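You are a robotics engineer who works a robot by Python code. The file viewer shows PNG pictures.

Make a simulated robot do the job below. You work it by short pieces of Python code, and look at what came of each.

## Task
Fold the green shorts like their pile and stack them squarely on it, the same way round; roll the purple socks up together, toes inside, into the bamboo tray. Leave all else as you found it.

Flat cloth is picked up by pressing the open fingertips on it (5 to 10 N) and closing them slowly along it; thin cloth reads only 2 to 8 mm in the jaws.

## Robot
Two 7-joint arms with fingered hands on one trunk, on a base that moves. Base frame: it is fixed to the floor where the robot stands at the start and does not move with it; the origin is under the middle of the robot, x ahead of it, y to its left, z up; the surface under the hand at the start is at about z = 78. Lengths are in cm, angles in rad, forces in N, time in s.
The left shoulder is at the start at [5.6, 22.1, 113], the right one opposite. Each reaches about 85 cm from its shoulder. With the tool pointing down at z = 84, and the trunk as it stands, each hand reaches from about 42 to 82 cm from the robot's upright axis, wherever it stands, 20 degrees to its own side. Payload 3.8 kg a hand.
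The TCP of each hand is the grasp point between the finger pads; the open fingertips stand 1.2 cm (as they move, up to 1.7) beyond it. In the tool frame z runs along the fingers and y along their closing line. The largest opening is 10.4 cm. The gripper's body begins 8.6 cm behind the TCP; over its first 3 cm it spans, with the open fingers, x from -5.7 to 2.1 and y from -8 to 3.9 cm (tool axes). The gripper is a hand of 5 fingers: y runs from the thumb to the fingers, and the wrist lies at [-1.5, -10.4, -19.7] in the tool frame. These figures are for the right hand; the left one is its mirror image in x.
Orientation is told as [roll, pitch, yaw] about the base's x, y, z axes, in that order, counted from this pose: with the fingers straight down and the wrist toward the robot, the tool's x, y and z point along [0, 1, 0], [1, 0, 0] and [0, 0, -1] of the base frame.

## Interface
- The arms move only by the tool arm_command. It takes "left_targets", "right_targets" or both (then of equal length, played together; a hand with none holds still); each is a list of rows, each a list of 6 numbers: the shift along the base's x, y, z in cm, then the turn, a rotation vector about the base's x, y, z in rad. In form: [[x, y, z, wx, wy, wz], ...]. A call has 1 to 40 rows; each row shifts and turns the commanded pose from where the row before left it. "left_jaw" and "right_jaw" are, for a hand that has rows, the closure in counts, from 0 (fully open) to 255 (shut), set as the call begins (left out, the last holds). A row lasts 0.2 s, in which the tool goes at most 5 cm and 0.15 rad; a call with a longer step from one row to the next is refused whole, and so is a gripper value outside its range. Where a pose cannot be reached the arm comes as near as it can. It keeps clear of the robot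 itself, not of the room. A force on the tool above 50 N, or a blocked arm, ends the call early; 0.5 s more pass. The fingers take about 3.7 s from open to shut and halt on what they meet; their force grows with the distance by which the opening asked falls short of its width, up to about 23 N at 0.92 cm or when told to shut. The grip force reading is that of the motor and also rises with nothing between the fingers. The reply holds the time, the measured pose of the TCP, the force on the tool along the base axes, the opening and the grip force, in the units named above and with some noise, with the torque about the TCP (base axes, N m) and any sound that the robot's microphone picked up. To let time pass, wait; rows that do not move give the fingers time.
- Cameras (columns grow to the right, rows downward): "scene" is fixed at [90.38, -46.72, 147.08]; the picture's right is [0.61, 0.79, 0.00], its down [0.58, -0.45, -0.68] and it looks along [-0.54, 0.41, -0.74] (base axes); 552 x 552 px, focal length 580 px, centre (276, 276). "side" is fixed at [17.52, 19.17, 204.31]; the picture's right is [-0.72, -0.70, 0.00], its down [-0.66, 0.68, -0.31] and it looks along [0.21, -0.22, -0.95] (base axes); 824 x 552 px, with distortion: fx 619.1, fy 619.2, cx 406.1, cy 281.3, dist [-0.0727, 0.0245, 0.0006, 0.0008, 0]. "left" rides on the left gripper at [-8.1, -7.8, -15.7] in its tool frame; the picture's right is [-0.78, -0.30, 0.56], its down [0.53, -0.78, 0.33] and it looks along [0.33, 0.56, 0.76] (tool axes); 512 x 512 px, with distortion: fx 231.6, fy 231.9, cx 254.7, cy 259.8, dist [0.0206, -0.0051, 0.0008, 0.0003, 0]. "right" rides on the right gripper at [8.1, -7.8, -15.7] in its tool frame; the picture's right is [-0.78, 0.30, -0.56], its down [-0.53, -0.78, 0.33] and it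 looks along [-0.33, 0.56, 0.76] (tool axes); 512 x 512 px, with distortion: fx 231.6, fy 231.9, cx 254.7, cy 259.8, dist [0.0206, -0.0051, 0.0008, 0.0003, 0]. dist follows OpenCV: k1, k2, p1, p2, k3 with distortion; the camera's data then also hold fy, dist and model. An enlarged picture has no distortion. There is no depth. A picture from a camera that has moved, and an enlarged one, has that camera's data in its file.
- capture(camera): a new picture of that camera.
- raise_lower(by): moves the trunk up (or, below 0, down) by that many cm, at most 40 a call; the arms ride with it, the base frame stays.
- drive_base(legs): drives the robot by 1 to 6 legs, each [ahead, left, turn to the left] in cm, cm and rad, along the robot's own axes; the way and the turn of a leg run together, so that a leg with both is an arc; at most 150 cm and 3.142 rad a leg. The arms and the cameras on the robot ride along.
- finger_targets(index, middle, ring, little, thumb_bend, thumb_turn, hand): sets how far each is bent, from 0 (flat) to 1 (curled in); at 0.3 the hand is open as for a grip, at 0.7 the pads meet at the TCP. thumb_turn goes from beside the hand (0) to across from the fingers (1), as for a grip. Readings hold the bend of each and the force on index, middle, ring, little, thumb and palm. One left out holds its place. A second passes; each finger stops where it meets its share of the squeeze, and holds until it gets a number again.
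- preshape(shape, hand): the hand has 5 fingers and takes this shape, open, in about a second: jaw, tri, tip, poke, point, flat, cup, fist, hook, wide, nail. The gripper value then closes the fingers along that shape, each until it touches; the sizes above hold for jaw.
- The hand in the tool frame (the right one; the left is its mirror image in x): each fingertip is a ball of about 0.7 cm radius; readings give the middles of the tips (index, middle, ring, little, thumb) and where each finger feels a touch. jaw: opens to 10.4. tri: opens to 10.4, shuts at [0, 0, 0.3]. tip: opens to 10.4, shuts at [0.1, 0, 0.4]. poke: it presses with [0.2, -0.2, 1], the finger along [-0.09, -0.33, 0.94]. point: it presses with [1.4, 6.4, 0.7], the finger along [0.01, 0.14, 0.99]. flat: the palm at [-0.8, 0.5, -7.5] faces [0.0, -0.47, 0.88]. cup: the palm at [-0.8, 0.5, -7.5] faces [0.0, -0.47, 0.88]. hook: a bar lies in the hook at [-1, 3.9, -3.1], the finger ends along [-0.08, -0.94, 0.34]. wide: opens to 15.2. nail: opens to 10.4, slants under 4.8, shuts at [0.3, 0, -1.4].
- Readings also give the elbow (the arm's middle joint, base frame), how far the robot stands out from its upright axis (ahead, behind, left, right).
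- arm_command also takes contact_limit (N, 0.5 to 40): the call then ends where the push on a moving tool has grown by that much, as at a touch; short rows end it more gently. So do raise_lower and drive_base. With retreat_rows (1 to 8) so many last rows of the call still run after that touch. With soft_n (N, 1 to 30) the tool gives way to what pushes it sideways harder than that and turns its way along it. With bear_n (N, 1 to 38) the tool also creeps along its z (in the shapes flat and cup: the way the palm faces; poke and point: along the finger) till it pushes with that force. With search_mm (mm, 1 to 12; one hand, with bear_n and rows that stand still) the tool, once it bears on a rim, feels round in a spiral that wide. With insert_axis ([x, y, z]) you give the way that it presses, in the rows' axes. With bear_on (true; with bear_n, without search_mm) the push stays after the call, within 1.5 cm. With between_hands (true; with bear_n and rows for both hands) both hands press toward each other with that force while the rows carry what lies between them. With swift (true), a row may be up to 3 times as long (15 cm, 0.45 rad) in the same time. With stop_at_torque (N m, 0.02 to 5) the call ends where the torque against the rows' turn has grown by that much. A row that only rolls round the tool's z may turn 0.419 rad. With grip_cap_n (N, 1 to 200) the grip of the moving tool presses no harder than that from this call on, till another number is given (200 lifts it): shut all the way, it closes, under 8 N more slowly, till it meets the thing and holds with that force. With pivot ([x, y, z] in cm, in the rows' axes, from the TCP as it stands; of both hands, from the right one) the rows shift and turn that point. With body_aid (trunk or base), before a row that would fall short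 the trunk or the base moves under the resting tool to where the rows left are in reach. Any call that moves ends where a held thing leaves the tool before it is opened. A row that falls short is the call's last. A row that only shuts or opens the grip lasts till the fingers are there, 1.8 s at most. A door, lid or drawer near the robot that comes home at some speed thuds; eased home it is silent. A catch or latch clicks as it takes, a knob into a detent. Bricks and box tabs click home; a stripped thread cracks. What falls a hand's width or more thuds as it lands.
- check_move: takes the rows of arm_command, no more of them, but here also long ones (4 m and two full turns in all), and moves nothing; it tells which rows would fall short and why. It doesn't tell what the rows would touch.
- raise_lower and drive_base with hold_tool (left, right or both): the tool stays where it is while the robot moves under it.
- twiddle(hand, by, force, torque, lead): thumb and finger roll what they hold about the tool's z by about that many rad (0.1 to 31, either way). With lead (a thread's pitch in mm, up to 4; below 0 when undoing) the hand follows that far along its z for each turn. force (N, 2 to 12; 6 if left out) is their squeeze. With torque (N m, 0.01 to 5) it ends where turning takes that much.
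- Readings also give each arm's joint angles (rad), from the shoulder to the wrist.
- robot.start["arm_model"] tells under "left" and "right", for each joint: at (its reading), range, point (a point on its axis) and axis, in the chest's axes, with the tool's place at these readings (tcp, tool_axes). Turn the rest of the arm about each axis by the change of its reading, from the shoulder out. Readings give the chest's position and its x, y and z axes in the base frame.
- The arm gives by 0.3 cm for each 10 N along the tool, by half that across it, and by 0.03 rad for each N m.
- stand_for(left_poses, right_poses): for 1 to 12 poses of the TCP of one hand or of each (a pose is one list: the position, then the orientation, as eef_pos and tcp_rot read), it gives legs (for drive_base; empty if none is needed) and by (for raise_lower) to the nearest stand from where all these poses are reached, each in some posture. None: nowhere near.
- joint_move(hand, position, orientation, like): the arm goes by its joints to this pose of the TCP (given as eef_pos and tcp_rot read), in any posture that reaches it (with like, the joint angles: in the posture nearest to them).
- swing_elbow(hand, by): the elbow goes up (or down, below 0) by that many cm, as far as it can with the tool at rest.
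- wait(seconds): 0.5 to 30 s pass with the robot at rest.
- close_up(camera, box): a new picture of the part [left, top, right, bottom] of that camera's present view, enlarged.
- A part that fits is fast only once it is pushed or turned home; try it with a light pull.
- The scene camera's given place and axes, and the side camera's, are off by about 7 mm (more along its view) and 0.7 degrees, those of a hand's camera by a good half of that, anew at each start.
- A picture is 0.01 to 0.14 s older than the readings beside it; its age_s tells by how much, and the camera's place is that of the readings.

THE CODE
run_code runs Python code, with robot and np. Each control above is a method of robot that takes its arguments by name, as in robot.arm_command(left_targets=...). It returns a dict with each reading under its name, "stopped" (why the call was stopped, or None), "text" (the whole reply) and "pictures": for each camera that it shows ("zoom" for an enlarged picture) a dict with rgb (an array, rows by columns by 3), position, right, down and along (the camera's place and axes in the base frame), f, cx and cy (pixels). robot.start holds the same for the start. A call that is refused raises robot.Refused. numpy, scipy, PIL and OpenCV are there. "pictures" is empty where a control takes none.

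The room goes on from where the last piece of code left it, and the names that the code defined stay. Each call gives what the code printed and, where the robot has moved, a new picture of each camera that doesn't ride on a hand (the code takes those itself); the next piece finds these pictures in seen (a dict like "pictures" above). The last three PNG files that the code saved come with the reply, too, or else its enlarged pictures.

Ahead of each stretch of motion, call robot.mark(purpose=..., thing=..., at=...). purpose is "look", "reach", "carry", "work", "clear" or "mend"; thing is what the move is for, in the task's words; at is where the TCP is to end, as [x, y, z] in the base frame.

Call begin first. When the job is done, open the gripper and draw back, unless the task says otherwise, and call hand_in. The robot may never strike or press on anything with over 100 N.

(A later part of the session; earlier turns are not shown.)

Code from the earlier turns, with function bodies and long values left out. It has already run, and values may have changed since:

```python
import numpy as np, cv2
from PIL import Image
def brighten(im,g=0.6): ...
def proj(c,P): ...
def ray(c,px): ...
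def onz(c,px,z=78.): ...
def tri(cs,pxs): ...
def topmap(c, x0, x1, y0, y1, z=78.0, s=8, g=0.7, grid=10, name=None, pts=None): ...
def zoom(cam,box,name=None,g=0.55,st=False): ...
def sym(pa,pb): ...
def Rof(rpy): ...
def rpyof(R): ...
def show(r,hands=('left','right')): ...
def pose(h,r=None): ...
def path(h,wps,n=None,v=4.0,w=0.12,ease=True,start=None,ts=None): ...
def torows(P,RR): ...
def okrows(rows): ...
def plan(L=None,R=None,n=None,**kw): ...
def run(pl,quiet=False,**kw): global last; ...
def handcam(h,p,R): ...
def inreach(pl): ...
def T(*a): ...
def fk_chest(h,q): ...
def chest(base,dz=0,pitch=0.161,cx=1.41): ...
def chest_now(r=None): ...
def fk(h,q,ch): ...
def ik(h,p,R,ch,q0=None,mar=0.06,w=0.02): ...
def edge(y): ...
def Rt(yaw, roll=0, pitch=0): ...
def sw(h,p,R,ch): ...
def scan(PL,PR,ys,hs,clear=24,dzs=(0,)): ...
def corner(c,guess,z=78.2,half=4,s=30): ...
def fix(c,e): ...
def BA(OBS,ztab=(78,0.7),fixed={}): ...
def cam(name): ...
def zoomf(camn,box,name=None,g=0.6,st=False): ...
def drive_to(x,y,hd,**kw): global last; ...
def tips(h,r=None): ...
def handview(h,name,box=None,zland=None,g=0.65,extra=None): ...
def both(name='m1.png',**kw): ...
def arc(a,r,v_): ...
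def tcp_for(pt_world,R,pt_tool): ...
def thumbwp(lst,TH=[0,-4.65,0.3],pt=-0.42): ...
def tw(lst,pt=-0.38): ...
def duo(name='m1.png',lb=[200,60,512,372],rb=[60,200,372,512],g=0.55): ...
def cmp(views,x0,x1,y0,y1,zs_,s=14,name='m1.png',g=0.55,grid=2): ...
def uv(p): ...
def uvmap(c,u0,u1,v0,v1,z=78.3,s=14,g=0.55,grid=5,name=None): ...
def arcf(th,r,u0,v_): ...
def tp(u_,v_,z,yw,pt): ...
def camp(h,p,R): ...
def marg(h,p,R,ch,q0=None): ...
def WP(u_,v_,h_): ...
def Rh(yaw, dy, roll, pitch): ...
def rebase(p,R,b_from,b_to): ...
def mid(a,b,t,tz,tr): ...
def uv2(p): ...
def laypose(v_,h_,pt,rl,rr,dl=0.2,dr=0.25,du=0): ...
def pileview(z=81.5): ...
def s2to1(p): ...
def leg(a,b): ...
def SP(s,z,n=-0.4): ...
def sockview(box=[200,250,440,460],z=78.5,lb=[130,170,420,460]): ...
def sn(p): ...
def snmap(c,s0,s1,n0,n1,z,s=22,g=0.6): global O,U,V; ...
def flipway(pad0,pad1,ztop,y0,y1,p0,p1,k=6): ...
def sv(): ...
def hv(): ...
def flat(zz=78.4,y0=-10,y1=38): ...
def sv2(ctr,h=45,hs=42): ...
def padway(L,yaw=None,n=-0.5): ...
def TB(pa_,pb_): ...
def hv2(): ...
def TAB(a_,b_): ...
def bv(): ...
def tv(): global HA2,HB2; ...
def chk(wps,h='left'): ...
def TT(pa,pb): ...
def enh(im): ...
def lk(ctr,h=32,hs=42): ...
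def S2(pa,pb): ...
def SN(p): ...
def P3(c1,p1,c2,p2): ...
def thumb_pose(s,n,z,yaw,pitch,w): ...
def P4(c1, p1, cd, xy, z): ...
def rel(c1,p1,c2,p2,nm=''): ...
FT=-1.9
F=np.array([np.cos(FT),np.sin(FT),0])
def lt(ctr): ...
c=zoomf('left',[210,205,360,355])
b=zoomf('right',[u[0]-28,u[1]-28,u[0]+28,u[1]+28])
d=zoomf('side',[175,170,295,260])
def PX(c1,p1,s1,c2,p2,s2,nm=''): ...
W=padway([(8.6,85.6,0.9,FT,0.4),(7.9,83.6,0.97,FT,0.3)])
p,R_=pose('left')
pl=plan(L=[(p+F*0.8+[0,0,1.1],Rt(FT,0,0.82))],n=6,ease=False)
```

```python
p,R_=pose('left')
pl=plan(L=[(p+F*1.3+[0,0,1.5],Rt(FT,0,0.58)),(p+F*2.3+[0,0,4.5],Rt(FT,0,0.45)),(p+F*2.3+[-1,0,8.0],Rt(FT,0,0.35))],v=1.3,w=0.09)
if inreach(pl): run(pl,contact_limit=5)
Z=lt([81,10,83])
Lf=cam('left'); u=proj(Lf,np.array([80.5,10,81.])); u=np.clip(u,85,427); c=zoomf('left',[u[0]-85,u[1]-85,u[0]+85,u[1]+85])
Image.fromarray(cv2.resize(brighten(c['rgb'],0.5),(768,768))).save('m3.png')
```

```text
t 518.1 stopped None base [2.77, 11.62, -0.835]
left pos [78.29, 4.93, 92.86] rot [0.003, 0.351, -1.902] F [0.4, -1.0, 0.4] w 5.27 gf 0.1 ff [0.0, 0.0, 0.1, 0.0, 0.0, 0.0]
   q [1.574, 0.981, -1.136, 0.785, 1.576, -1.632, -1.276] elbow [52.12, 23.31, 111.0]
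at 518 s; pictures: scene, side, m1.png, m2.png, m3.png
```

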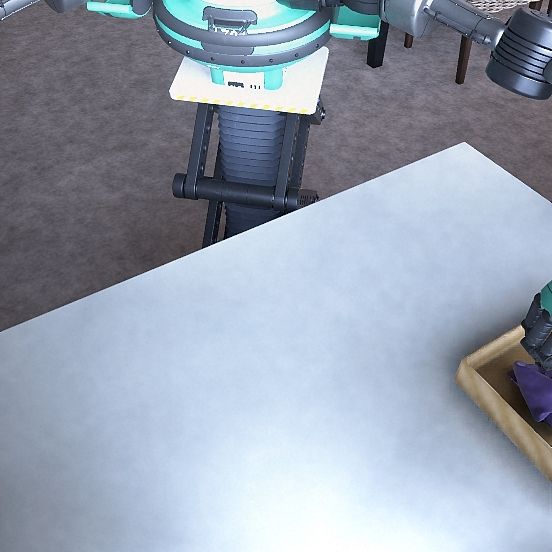

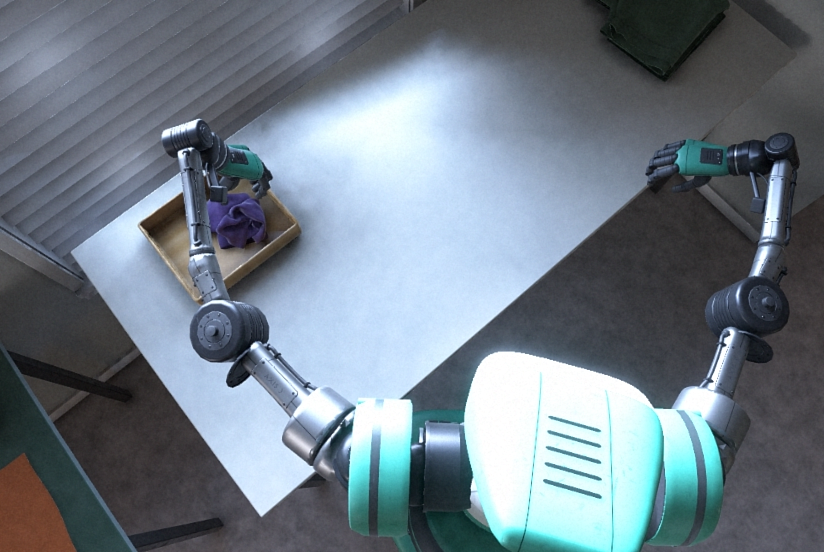

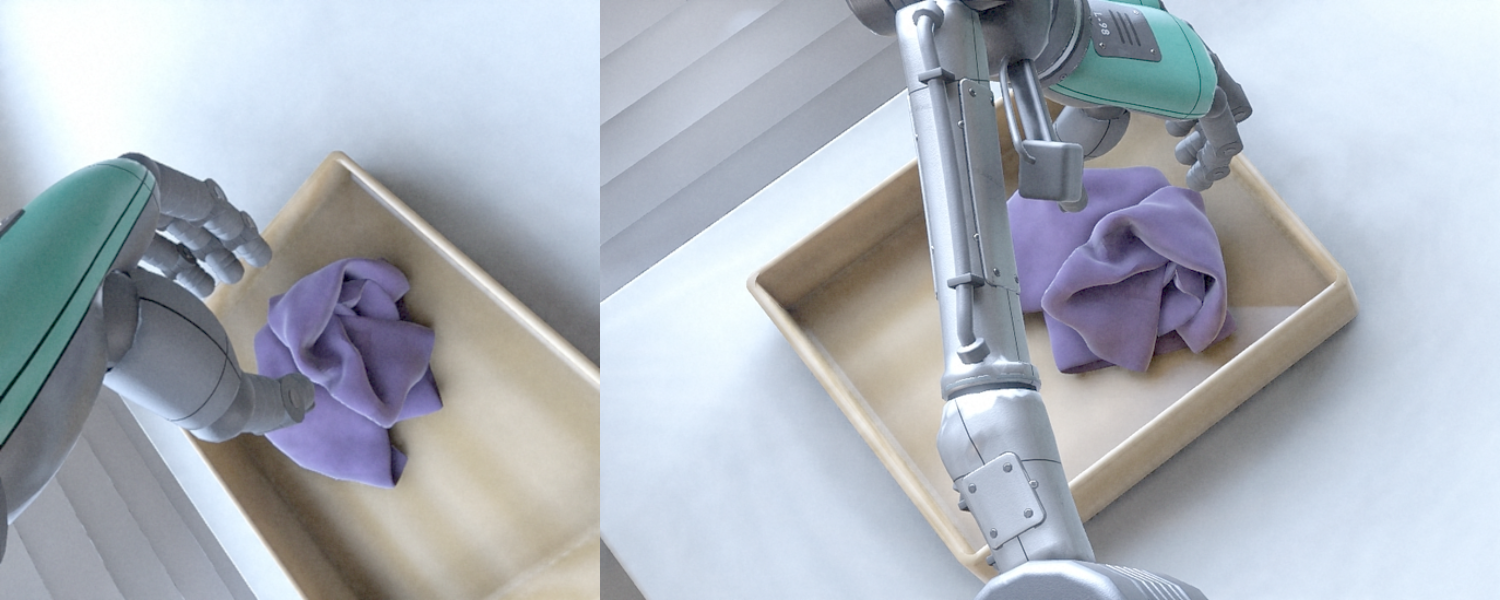

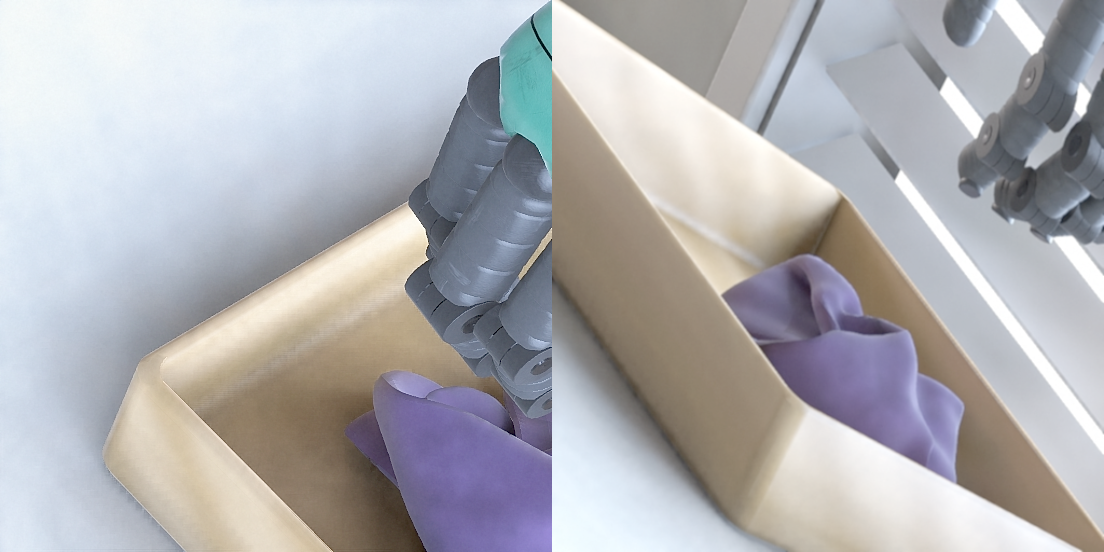

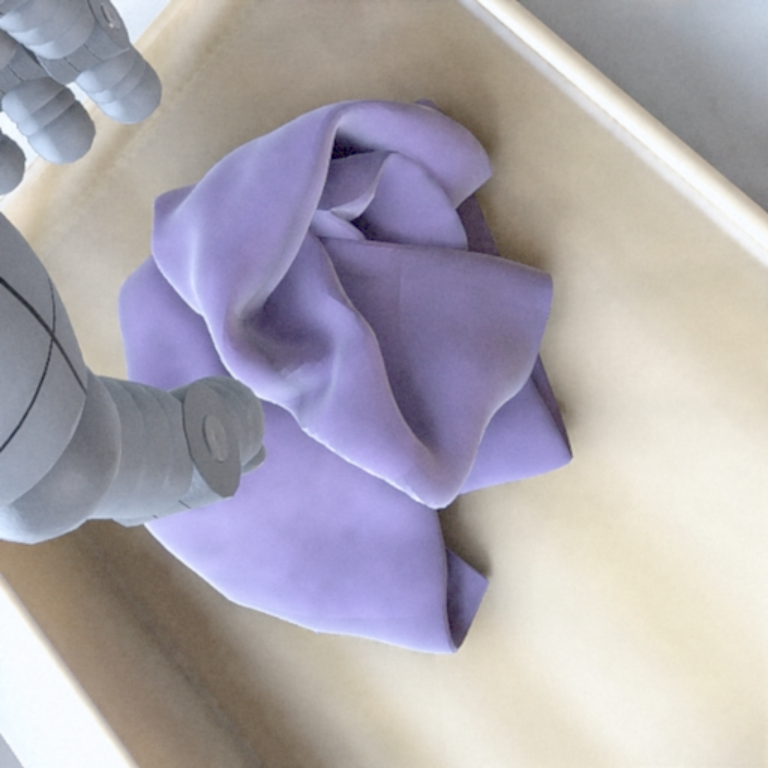

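```python
C1=c
W=[((73,5.5,96),Rt(-1.6,0,0.2)),((65,7,97),Rt(-1.1,0,0.0))]
robot.mark(purpose='clear',thing='purple socks',at=[65,7,97])
pl=plan(L=W,v=2.5,w=0.12)
if inreach(pl): run(pl)
Lf=cam('left'); u=proj(Lf,np.array([80.5,10,81.])); print(u); u=np.clip(u,60,452); c=zoomf('left',[u[0]-60,u[1]-60,u[0]+60,u[1]+60])
d=zoomf('side',[175,175,295,265])
Image.fromarray(np.hstack([cv2.resize(brighten(c['rgb'],0.5),(700,700)),cv2.resize(topmap(d,70,92,-1,21,z=81,s=32,grid=2,g=0.5),(700,700))])).save('m1.png')
Image.fromarray(cv2.resize(brighten(Lf['rgb'],0.6),(768,768))).save('m2.png')
```

```text
t 520.5 stopped None base [2.77, 11.62, -0.835]
left pos [64.95, 6.99, 96.99] rot [-0.004, -0.002, -1.099] F [-0.4, -0.4, -0.1] w 5.27 gf 0.0 ff [0.0, 0.0, 0.1, 0.0, 0.0, 0.1]
   q [1.292, 1.808, -1.08, 1.976, 1.745, -0.941, -0.091] elbow [42.01, 43.6, 115.89]
[230.09141246 339.96642117]
at 520 s; pictures: scene, side, m1.png, m2.png
```

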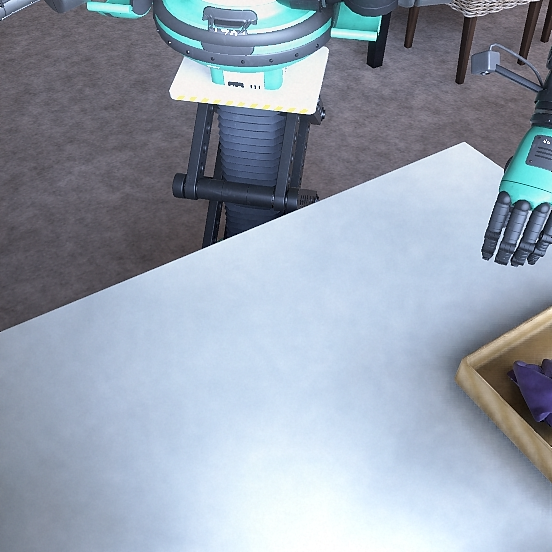

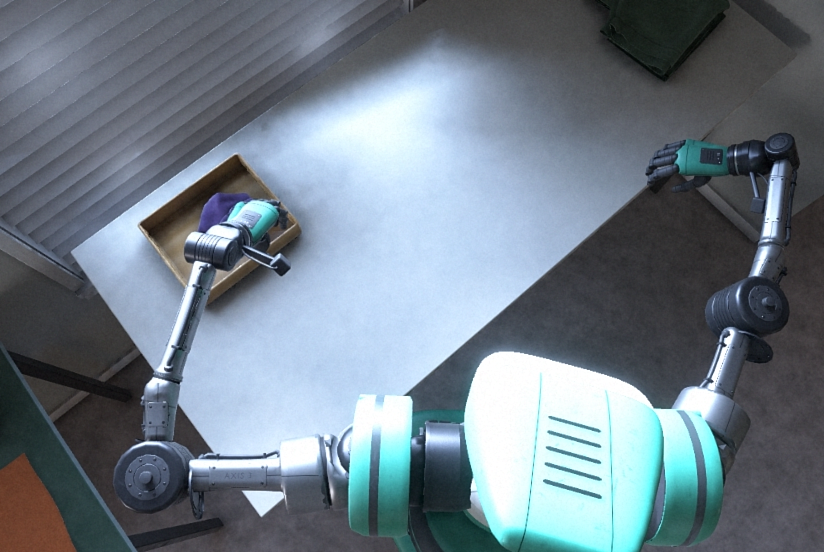

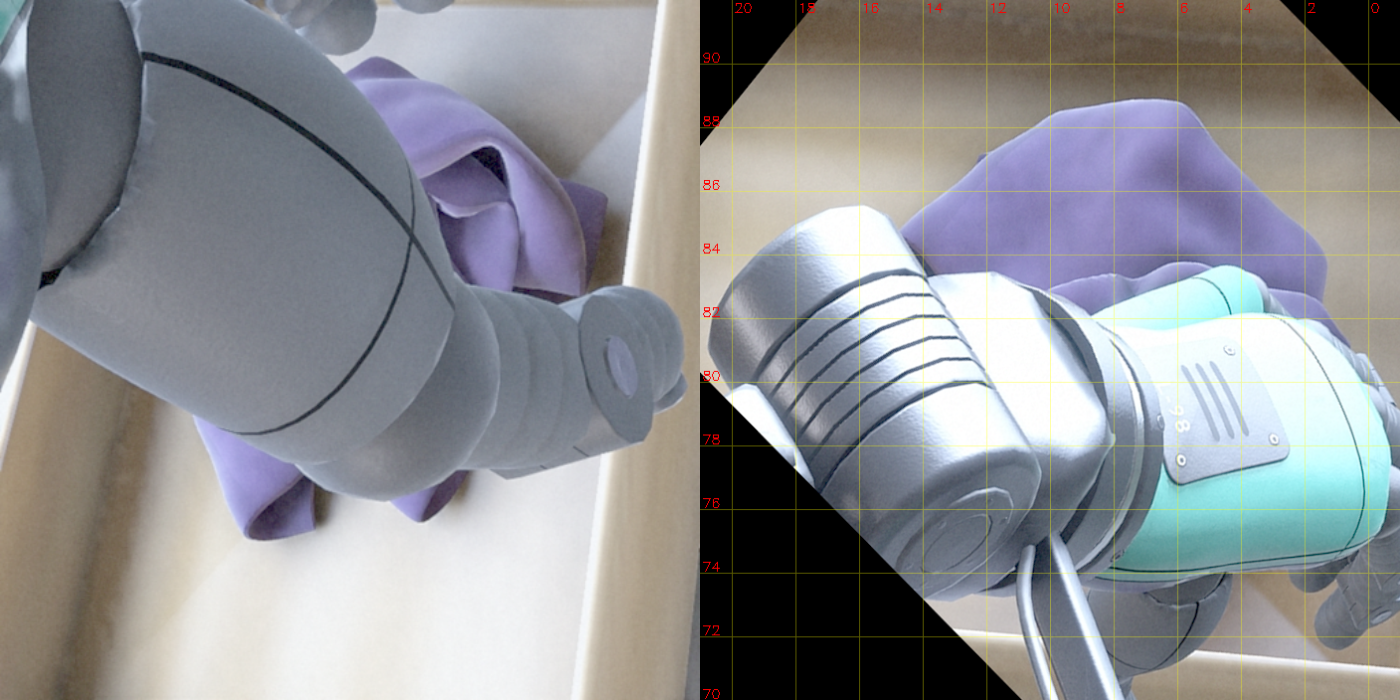

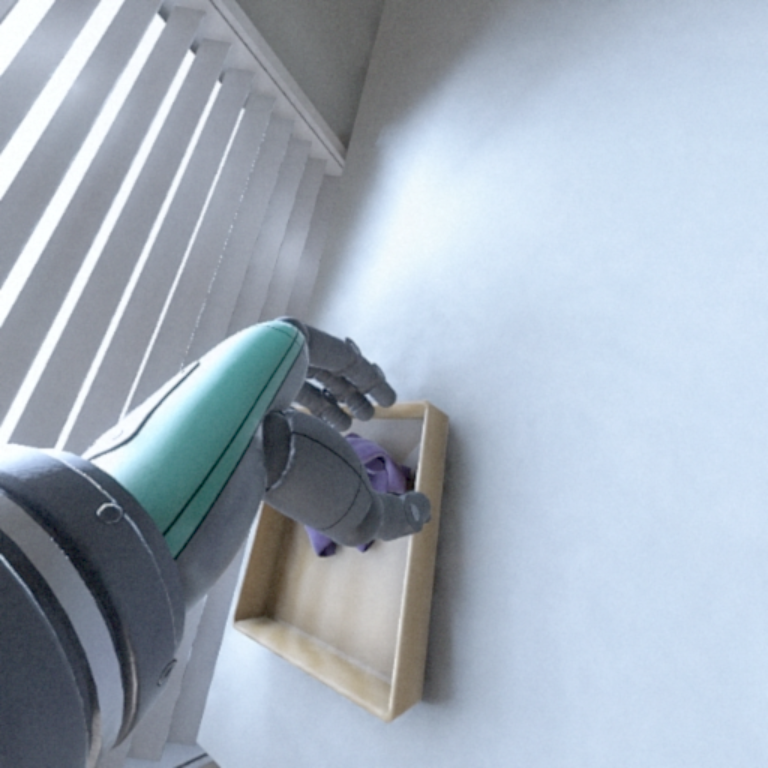

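```python
Rf=cam('right'); u=proj(Rf,np.array([80.5,8,82.5])); b=zoomf('right',[u[0]-20,u[1]-20,u[0]+20,u[1]+20])
a=zoomf('scene',[472,345,552,425])
Image.fromarray(np.hstack([cv2.resize(brighten(b['rgb'],0.45),(768,768)),cv2.resize(brighten(a['rgb'],0.5),(768,768))])).save('m1.png')
D1=Z[3]
Image.fromarray(np.hstack([topmap(D1,70,92,-1,21,z=82,s=34,grid=2,g=0.45),topmap(C1,70,92,-1,21,z=82,s=34,grid=2,g=0.45)])).save('m2.png')
print(C1['position'],b['position'])
```

```text
[ 71.24477774   9.59724562 110.53347605] [  5.83087565 -57.12185784 103.64475766]
at 520 s; pictures: m1.png, m2.png
```

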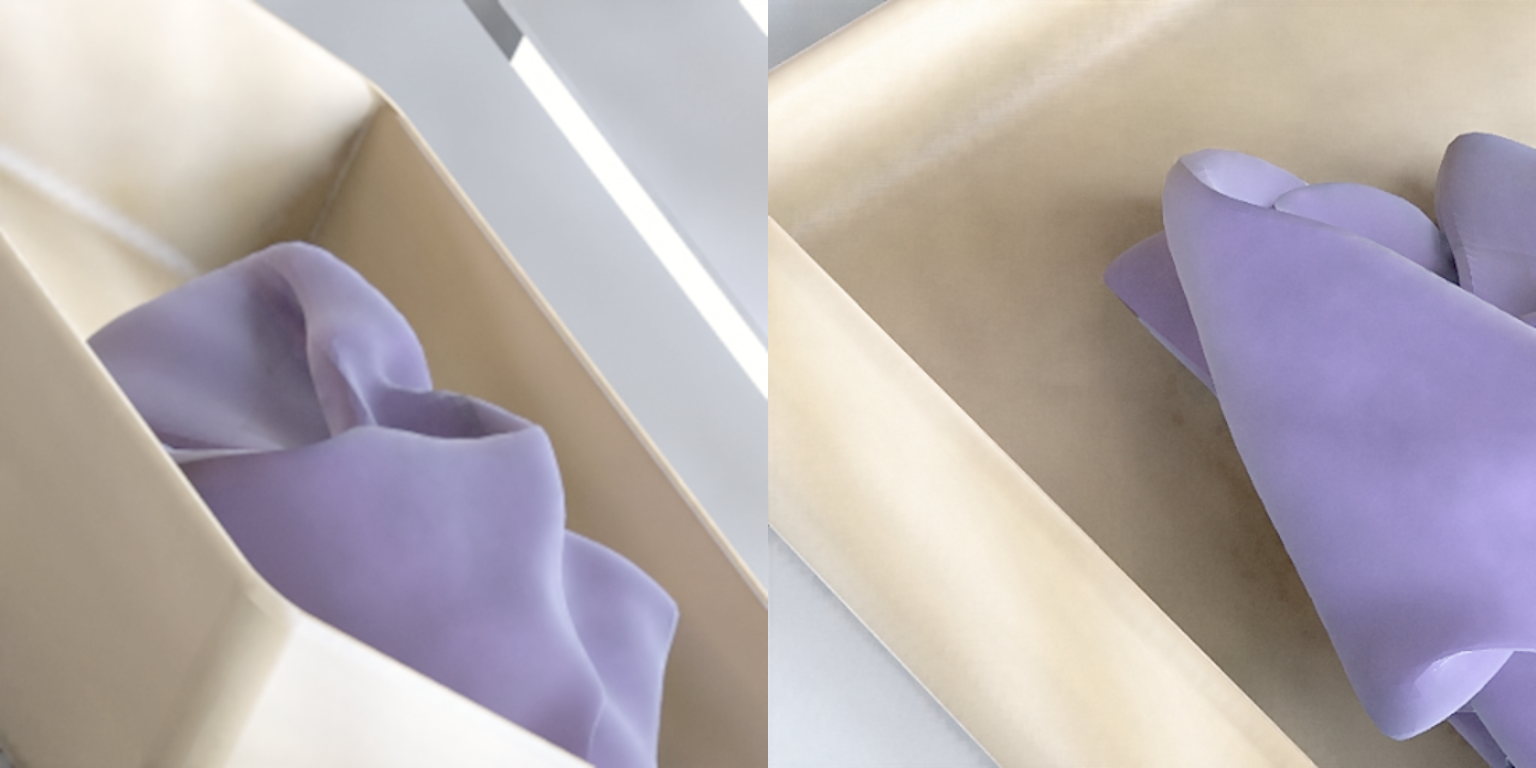

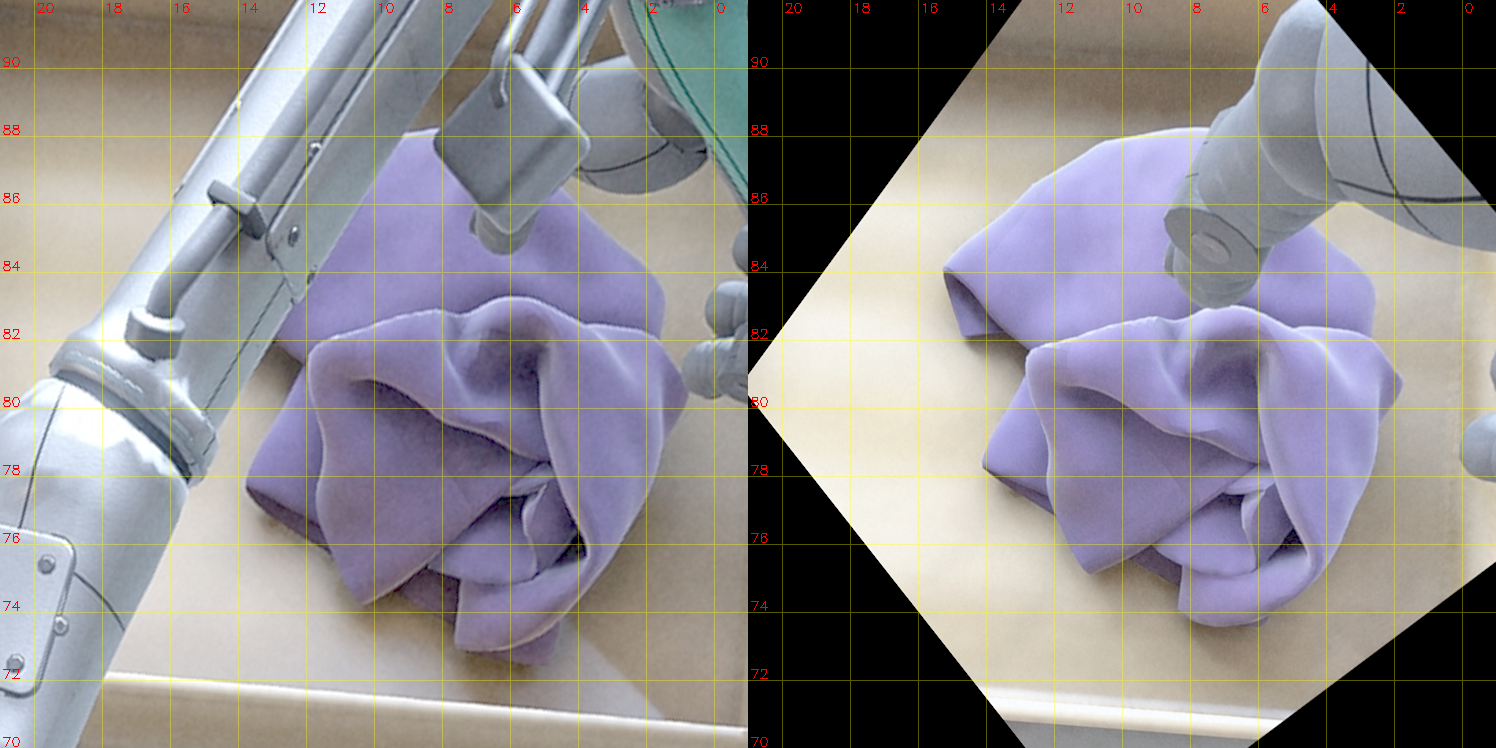

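```python
T0=np.array([78.,14.,78.3]); FT=-2.08; F=np.array([np.cos(FT),np.sin(FT),0]); N=np.array([-np.sin(FT),np.cos(FT),0])
PX(C1,(440,505),768,b,(295,245),768,'cuff high corner')
PX(C1,(550,277),768,b,(90,342),768,'cuff low corner')
PX(C1,(550,277),768,a,(1465-768,135),768,'cuff low corner (scene)')
PX(C1,(300,425),768,b,(432,388),768,'kink')
PX(C1,(228,362),768,b,(535,425),768,'pocket rim')
PX(C1,(158,200),768,a,(1400-768,738),768,'A front left')
PX(C1,(490,170),768,a,(1185-768,160),768,'A front right')
PX(C1,(425,100),768,a,(1105-768,280),768,'pleat corner')
PX(C1,(122,290),768,b,(678,612),768,'B front left?')
for nm,px in (('core rear',(571,459)),('B rear corner',(455,652)),('B cuff',(486,578)),('cuff mid',(500,410))):
    print(nm,[SN(onz(C1,np.array(px,float)*C1['rgb'].shape[1]/768,zz)) for zz in (79,81,83)])
for nm,px,xy in (('core rear',(571,459),(77.7,13.8)),('cuff mid',(500,405),(77.6,11.7)),('high',(440,505),(81.5,11.9))):
    p,e=T(C1,np.array(px,float)*C1['rgb'].shape[1]/768,D1,proj(D1,np.array([*xy,82.]))); print(nm,SN(p),e)
# epipolar guide: heights of the cuff's end edge as seen by the right camera
im=cv2.resize(brighten(b['rgb'],0.45),(768,768))
for px,col in (((500,405),(255,0,0)),((440,505),(0,160,0)),((550,277),(0,0,255)),((420,330),(255,160,0))):
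    for zz in np.arange(80,87.1,1):
        q=proj(b,onz(C1,np.array(px,float)*C1['rgb'].shape[1]/768,zz))*768/b['rgb'].shape[1]
        cv2.circle(im,(int(q[0]),int(q[1])),3,col,-1); cv2.putText(im,'%d'%zz,(int(q[0])+4,int(q[1])),0,0.4,col,1)
Image.fromarray(im).save('m1.png')
```

```text
cuff high corner [81.6 12.5 82.5] s -0.4 n 3.9 [[-7.0, -0.0], [-9.0, -5.0]]
cuff low corner [75.8 10.6 80.4] s 4.0 n -0.3 [[-17.0, 0.0], [-23.0, -17.0]]
cuff low corner (scene) [75.6 11.2 78.2] s 3.6 n -0.7 [[1.0, -2.0], [4.0, 1.0]]
kink [82.4  8.9 82.6] s 2.3 n 6.3 [[1.0, -0.0], [1.0, 1.0]]
pocket rim [82.1  6.5 83.7] s 4.5 n 7.2 [[0.0, 0.0], [0.0, 1.0]]
A front left [81.4  1.2 79.6] s 9.5 n 9.2 [[1.0, -3.0], [7.0, 2.0]]
A front right [73.9  7.9 78. ] s 7.3 n -0.6 [[4.0, -13.0], [30.0, 11.0]]
pleat corner [73.9  5.3 77.6] s 9.6 n 0.7 [[1.0, -2.0], [5.0, 2.0]]
B front left? [83.   3.  83.3] s 7.2 n 9.7 [[-1.0, 0.0], [-2.0, 0.0]]
core rear ['[79.1 14.6 79. ] s -1.1 n 0.6', '[78.6 14.3 81. ] s -0.5 n 0.4', '[78.1 14.  83. ] s -0.0 n 0.1']
B rear corner ['[85.5 15.9 79. ] s -5.3 n 5.6', '[84.6 15.5 81. ] s -4.5 n 5.0', '[83.7 15.1 83. ] s -3.7 n 4.4']
B cuff ['[83.2 15.2 79. ] s -3.6 n 4.0', '[82.5 14.8 81. ] s -2.9 n 3.5', '[81.7 14.4 83. ] s -2.2 n 3.0']
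cuff mid ['[79.4 12.5 79. ] s 0.6 n 1.9', '[78.9 12.3 81. ] s 1.0 n 1.6', '[78.3 12.1 83. ] s 1.5 n 1.2']
core rear [78.3 14.  81.3] s -0.1 n 0.3 [[-2.0, -9.0], [-5.0, 0.0]]
cuff mid [78.7 12.  80.3] s 1.4 n 1.6 [[-3.0, -11.0], [-7.0, 1.0]]
high [80.3 12.2 84.7] s 0.5 n 2.9 [[-0.0, -9.0], [-5.0, -1.0]]
at 520 s; pictures: m1.png
```

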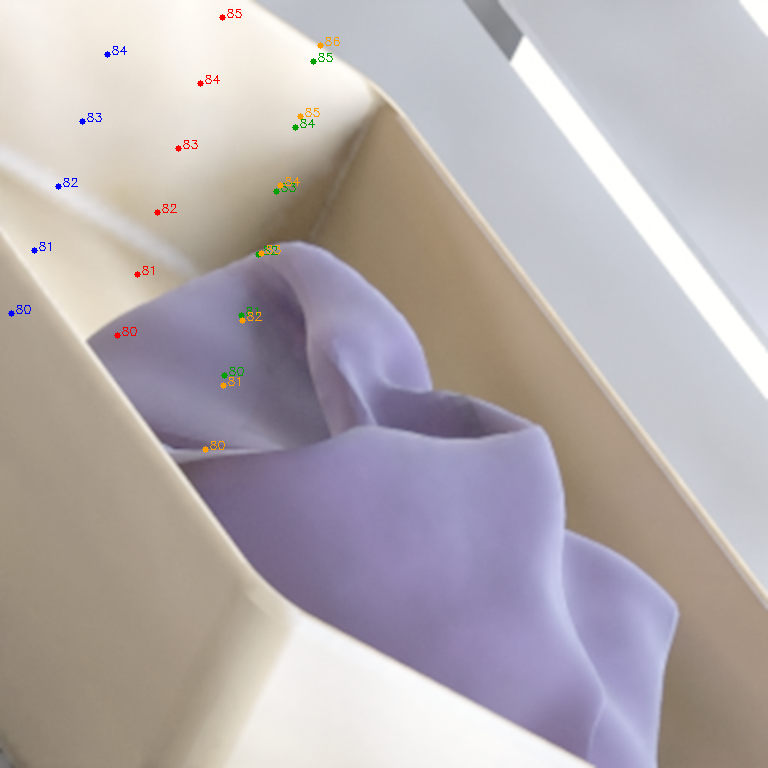

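```python
Rg=Rt(-1.4,0.3,-0.25)
H=tcp_for((78.0,11.8,86.5),Rg,[0,0,0.35])
print(chk([(H,Rg),(tcp_for((79.3,11.2,81),Rg,[0,0,0.35]),Rg),(tcp_for((80,7,88),Rt(-1.7,0.2,-0.1),[0,0,0.35]),Rt(-1.7,0.2,-0.1)),(tcp_for((83.2,13,82.5),Rt(-1.9,0.3,-0.2),[0,0,0.35]),Rt(-1.9,0.3,-0.2))]))
robot.mark(purpose='mend',thing='purple socks',at=[float(x) for x in H])
pl=plan(L=[((73.5,10.8,93),Rt(-1.3,0.2,-0.17)),(H,Rg)],v=2.5,w=0.1)
if inreach(pl): run(pl,left_jaw=185)
for t in tips('left'): print(SN(t))
Lf=cam('left'); u=proj(Lf,np.array([80,9.5,81.])); print(u,Lf['position']); u=np.clip(u,100,412); C2=zoomf('left',[u[0]-100,u[1]-100,u[0]+100,u[1]+100])
Image.fromarray(cv2.resize(brighten(C2['rgb'],0.5),(768,768))).save('m1.png')
Image.fromarray(cv2.resize(brighten(C1['rgb'],0.5),(768,768))).save('m2.png')
```

```text
every row is in reach
left fingertips at the last pose, as now bent (base frame): [[81.6, 10.0, 83.0], [83.2, 9.5, 83.5], [84.6, 9.2, 84.3], [85.7, 9.0, 86.0], [84.3, 16.1, 81.9]]
t 522.9 stopped None base [2.77, 11.62, -0.835]
left pos [77.95, 11.84, 86.88] rot [0.302, -0.249, -1.402] F [1.1, 0.8, 0.0] w 2.88 gf 0.0 ff [0.0, 0.0, 0.0, 0.1, 0.0, 0.1]
   q [1.358, 1.696, -1.52, 1.504, 2.471, -0.518, -1.417] elbow [44.1, 41.79, 113.1]
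[77.8  9.6 86.9] s 3.9 n 2.0
[79.4  9.9 87.4] s 2.9 n 3.2
[80.9 10.5 88.2] s 1.7 n 4.2
[82.  10.8 89.8] s 0.9 n 5.0
[77.8 13.9 86.1] s 0.2 n -0.2
[289.40818844 301.59935946] [63.78254237 20.55425455 97.25639188]
at 523 s; pictures: scene, side, m1.png, m2.png
```

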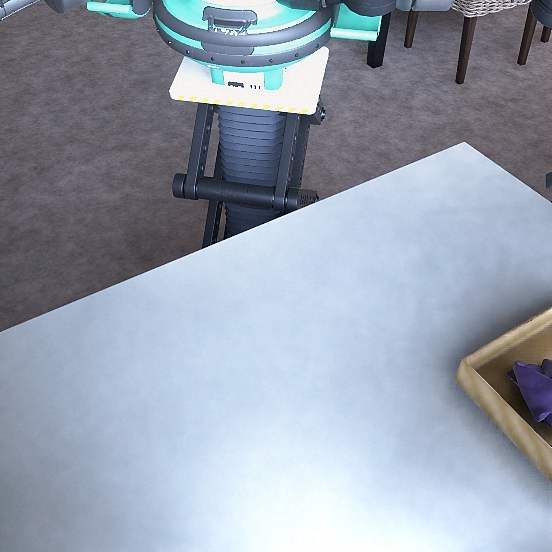

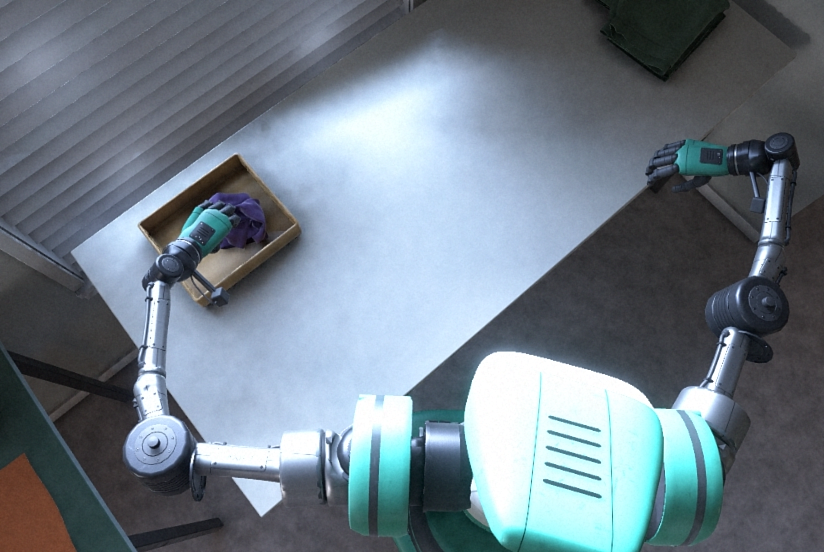

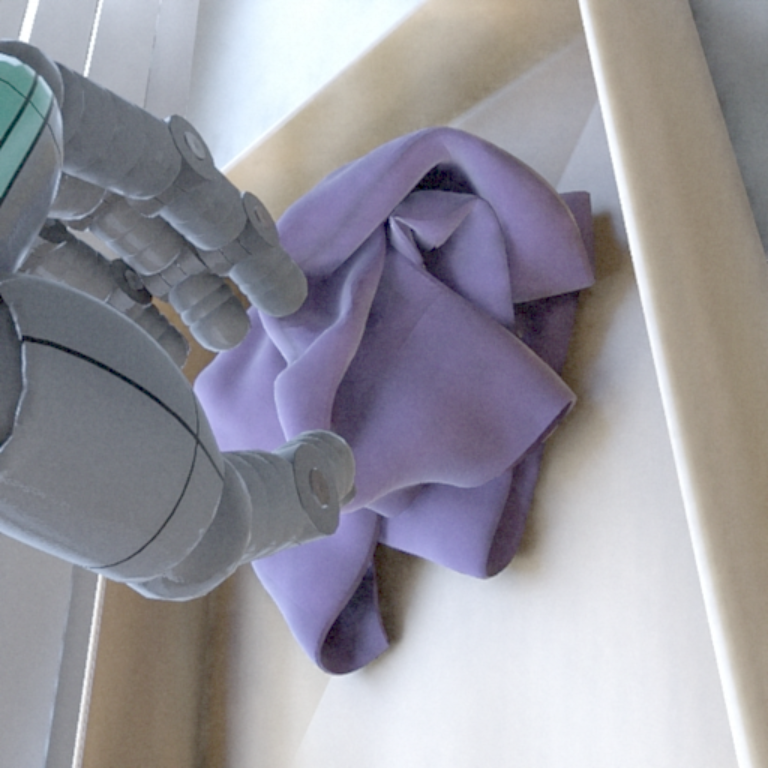

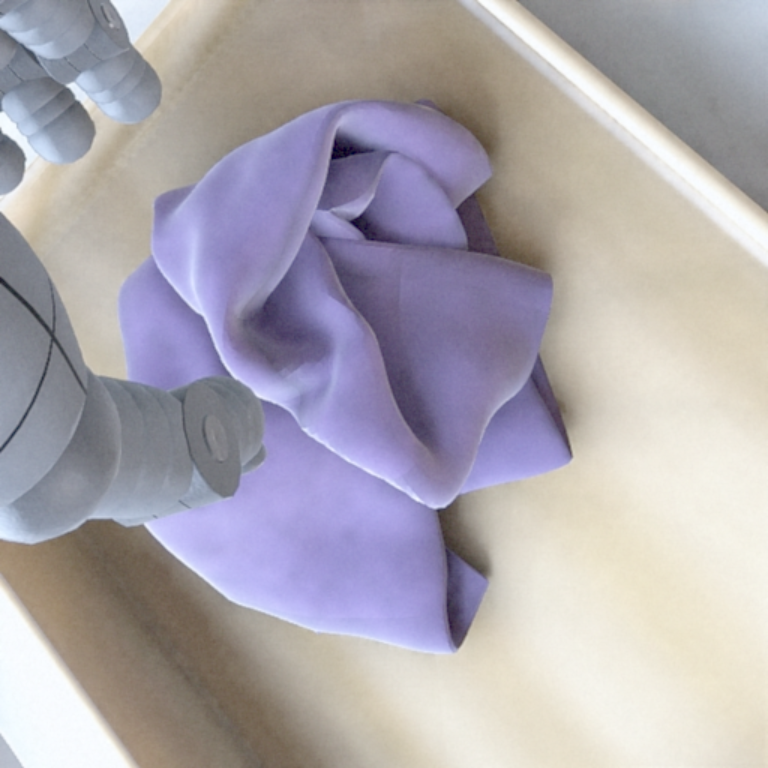

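```python
PX(C1,(550,277),768,C2,(575,398),768,'cuff low corner')
PX(C1,(500,410),768,C2,(465,486),768,'cuff end mid')
PX(C1,(525,380),768,C2,(505,470),768,'cuff end mid2')
PX(C1,(470,470),768,C2,(400,490),768,'cuff end hi')
PX(C1,(440,507),768,C2,(345,512),768,'cuff high corner')
PX(C1,(571,459),768,C2,(488,576),768,'core rear')
PX(C1,(455,652),768,C2,(325,668),768,'B rear')
PX(C1,(486,578),768,C2,(388,645),768,'B cuff')
PX(C1,(403,243),768,C2,(445,288),768,'seam at edge')
PX(C1,(400,340),768,C2,(385,340),768,'seam inner')
PX(C1,(318,238),768,C2,(388,222),768,'edge front')
PX(C1,(388,153),768,C2,(478,196),768,'core front')
PX(C1,(490,172),768,C2,(592,285),768,'A loop corner')
PX(C1,(340,125),768,C2,(440,140),768,'A loop top')
PX(C1,(468,248),768,C2,(513,325),768,'core top edge')
```

```text
cuff low corner [75.5 11.1 79.2] s 3.8 n -0.8 [[0.0, -2.0], [-1.0, 2.0]]
cuff end mid [79.1 12.4 79.5] s 0.9 n 1.7 [[-0.0, -4.0], [-2.0, 3.0]]
cuff end mid2 [78.  12.3 79.3] s 1.5 n 0.8 [[-0.0, -6.0], [-3.0, 5.0]]
cuff end hi [80.4 12.5 80.8] s 0.1 n 2.8 [[-1.0, -10.0], [-5.0, 8.0]]
cuff high corner [81.7 12.7 81.5] s -0.7 n 3.9 [[-1.0, -4.0], [-2.0, 3.0]]
core rear [79.  14.5 79.2] s -0.9 n 0.6 [[-0.0, -2.0], [-1.0, 1.0]]
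B rear [85.2 15.7 79.4] s -5.0 n 5.5 [[-1.0, -3.0], [-1.0, 2.0]]
B cuff [83.4 15.2 78.5] s -3.7 n 4.1 [[0.0, -0.0], [-0.0, -0.0]]
seam at edge [77.1  7.8 81.4] s 5.9 n 2.2 [[0.0, 1.0], [0.0, -1.0]]
seam inner [78.7  9.2 82.4] s 3.8 n 3.0 [[-0.0, -6.0], [-3.0, 5.0]]
edge front [78.   6.  82.6] s 7.0 n 3.9 [[0.0, -7.0], [-4.0, 6.0]]
core front [75.4  6.  81.6] s 8.3 n 1.6 [[0.0, -1.0], [-1.0, 1.0]]
A loop corner [74.4  8.2 78.9] s 6.8 n -0.3 [[0.0, 1.0], [0.0, -1.0]]
A loop top [75.4  4.7 82.8] s 9.4 n 2.3 [[0.0, -2.0], [-1.0, 2.0]]
core top edge [76.2  9.  80.1] s 5.2 n 0.9 [[0.0, -2.0], [-1.0, 2.0]]
at 523 s; pictures: none, as the robot has not moved
```

```python
Rg=Rt(-1.42,0.22,-0.42); tz=Rg[:,2]
padc=np.array([78.7,10.0,80.9])
G=tcp_for(padc,Rg,[0,0,0.35])
robot.mark(purpose='mend',thing='purple socks',at=[float(x) for x in G])
pl=plan(L=[(G-tz*2.5,Rg),(G,Rg)],v=1.5,w=0.08)
if inreach(pl):
    run(pl,left_jaw=196,contact_limit=4)
    for t in tips('left'): print(SN(t))
def lc(ctr,h=100):
    Lf=cam('left'); u=np.clip(proj(Lf,np.array(ctr,float)),h,512-h); c=zoomf('left',[u[0]-h,u[1]-h,u[0]+h,u[1]+h])
    Rf=cam('right'); u=proj(Rf,np.array([80.5,8,84.])); b=zoomf('right',[u[0]-27,u[1]-27,u[0]+27,u[1]+27])
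    Image.fromarray(np.hstack([cv2.resize(brighten(c['rgb'],0.5),(700,700)),cv2.resize(brighten(b['rgb'],0.48),(700,700))])).save('m1.png')
    d=zoomf('side',[170,165,305,275]); Image.fromarray(topmap(d,69,94,-3,24,z=81,s=26,grid=2,g=0.48)).save('m2.png')
    return c,b,d
Y=lc([80,9,81])
```

```text
6 rows: left hand would fall short: row 3, 4, 6 (row 3: joint 5 at its end (1 is at the shoulder); short by 0.6 cm and 0.035 rad; another posture of the arm reaches the last pose; with body_aid the robot looks for a place from which the rows are in reach)
left fingertips at the last pose, as now bent (base frame): [[78.4, 7.9, 81.6], [80.1, 8.3, 81.9], [81.5, 8.8, 82.6], [82.7, 9.4, 84.1], [78.4, 12.0, 80.0]]
at 523 s; pictures: scene, side, m1.png, m2.png
```

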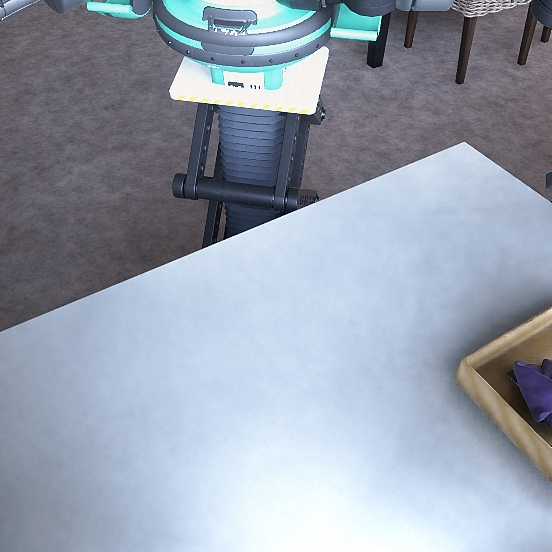

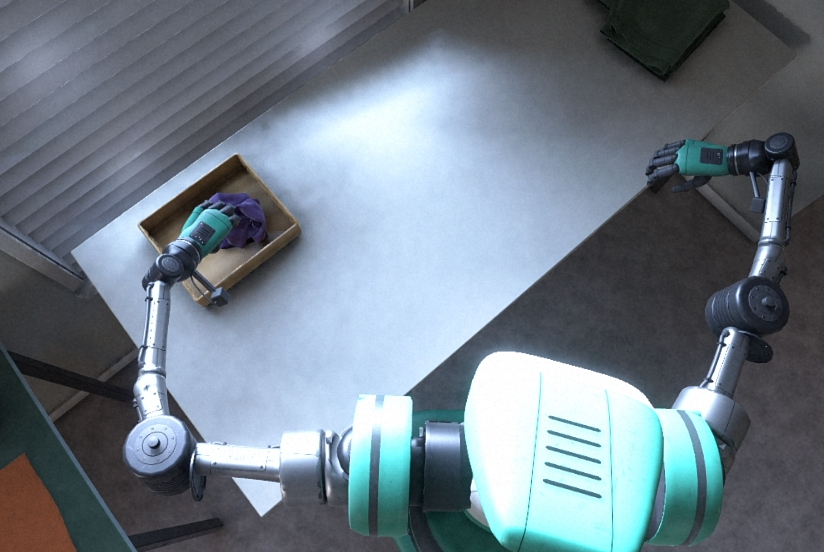

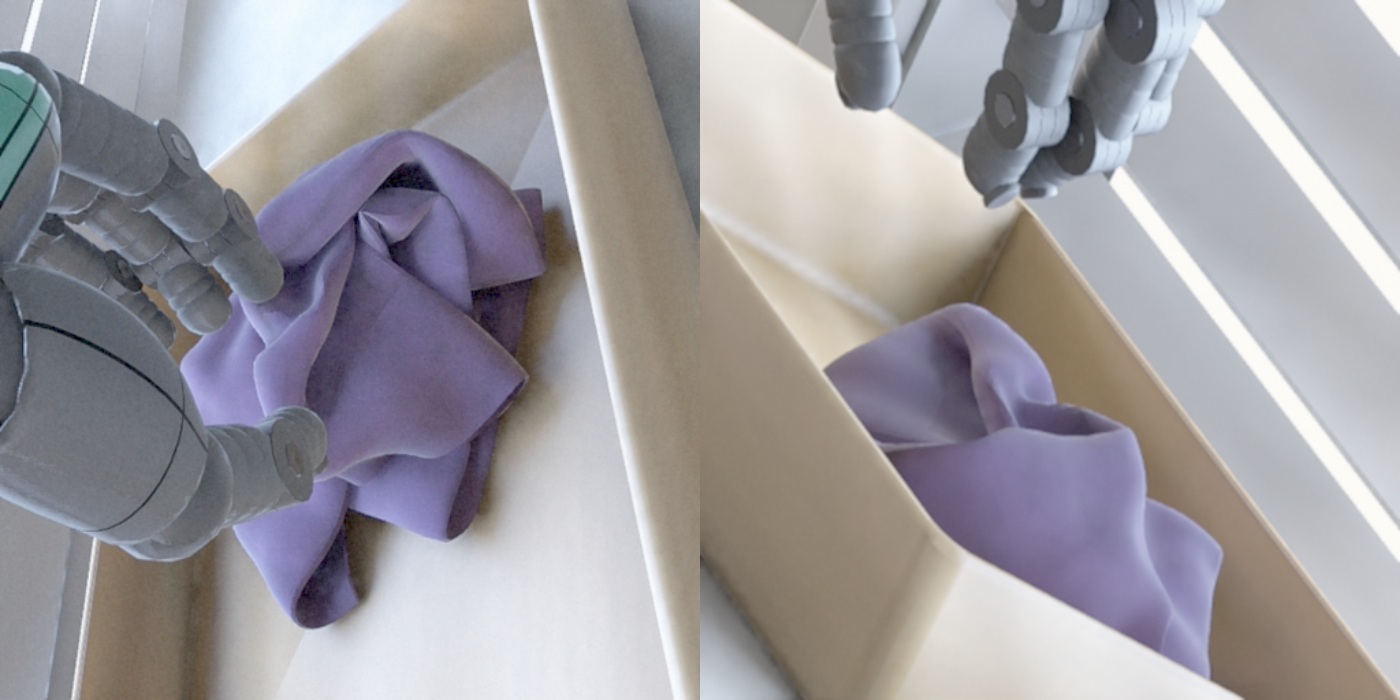

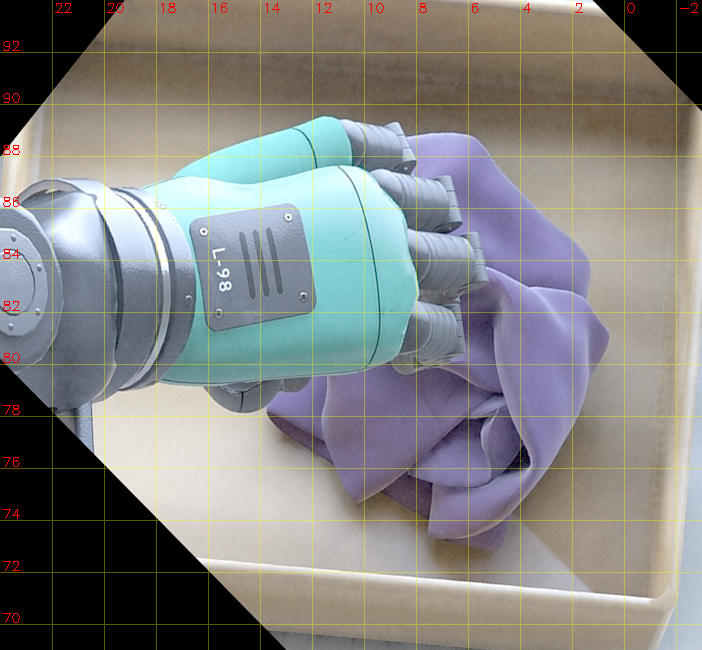

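```python
for pt,ro in ((-0.36,0.22),(-0.31,0.22),(-0.27,0.25)):
    Rg=Rt(-1.42,ro,pt); tz=Rg[:,2]; G=tcp_for([78.7,10.0,80.8],Rg,[0,0,0.35])
    pl=plan(L=[(G-tz*2.5,Rg),(G,Rg)],v=1.5,w=0.08)
    if inreach(pl):
        print(pt); run(pl,left_jaw=196,contact_limit=4); break
for t in tips('left'): print(SN(t))
Y=lc([80,9,81])
```

```text
6 rows: left hand would fall short: row 4, 5 (row 4: joint 5 at its end (1 is at the shoulder); short by 0.9 cm and 0.017 rad; another posture of the arm reaches the last pose; with body_aid the robot looks for a place from which the rows are in reach)
left fingertips at the last pose, as now bent (base frame): [[78.4, 7.9, 81.3], [80.1, 8.2, 81.7], [81.5, 8.7, 82.4], [82.7, 9.2, 83.9], [78.3, 12.0, 80.0]]
-0.31
t 526.5 stopped None base [2.77, 11.62, -0.835]
left pos [78.57, 10.09, 81.04] rot [0.217, -0.311, -1.412] F [0.5, 1.1, 0.2] w 2.54 gf 0.0 ff [0.0, 0.0, 0.0, 0.0, 0.0, 0.0]
   q [1.246, 1.534, -1.562, 1.29, 2.882, -0.567, -1.77] elbow [46.7, 38.6, 110.9]
[78.4  8.1 81.1] s 5.0 n 3.2
[79.9  8.3 81.6] s 4.0 n 4.4
[81.4  8.8 82.2] s 2.9 n 5.5
[82.7  9.2 83.7] s 1.9 n 6.5
[78.3 11.9 80.3] s 1.7 n 1.3
at 527 s; pictures: scene, side, m1.png, m2.png
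```

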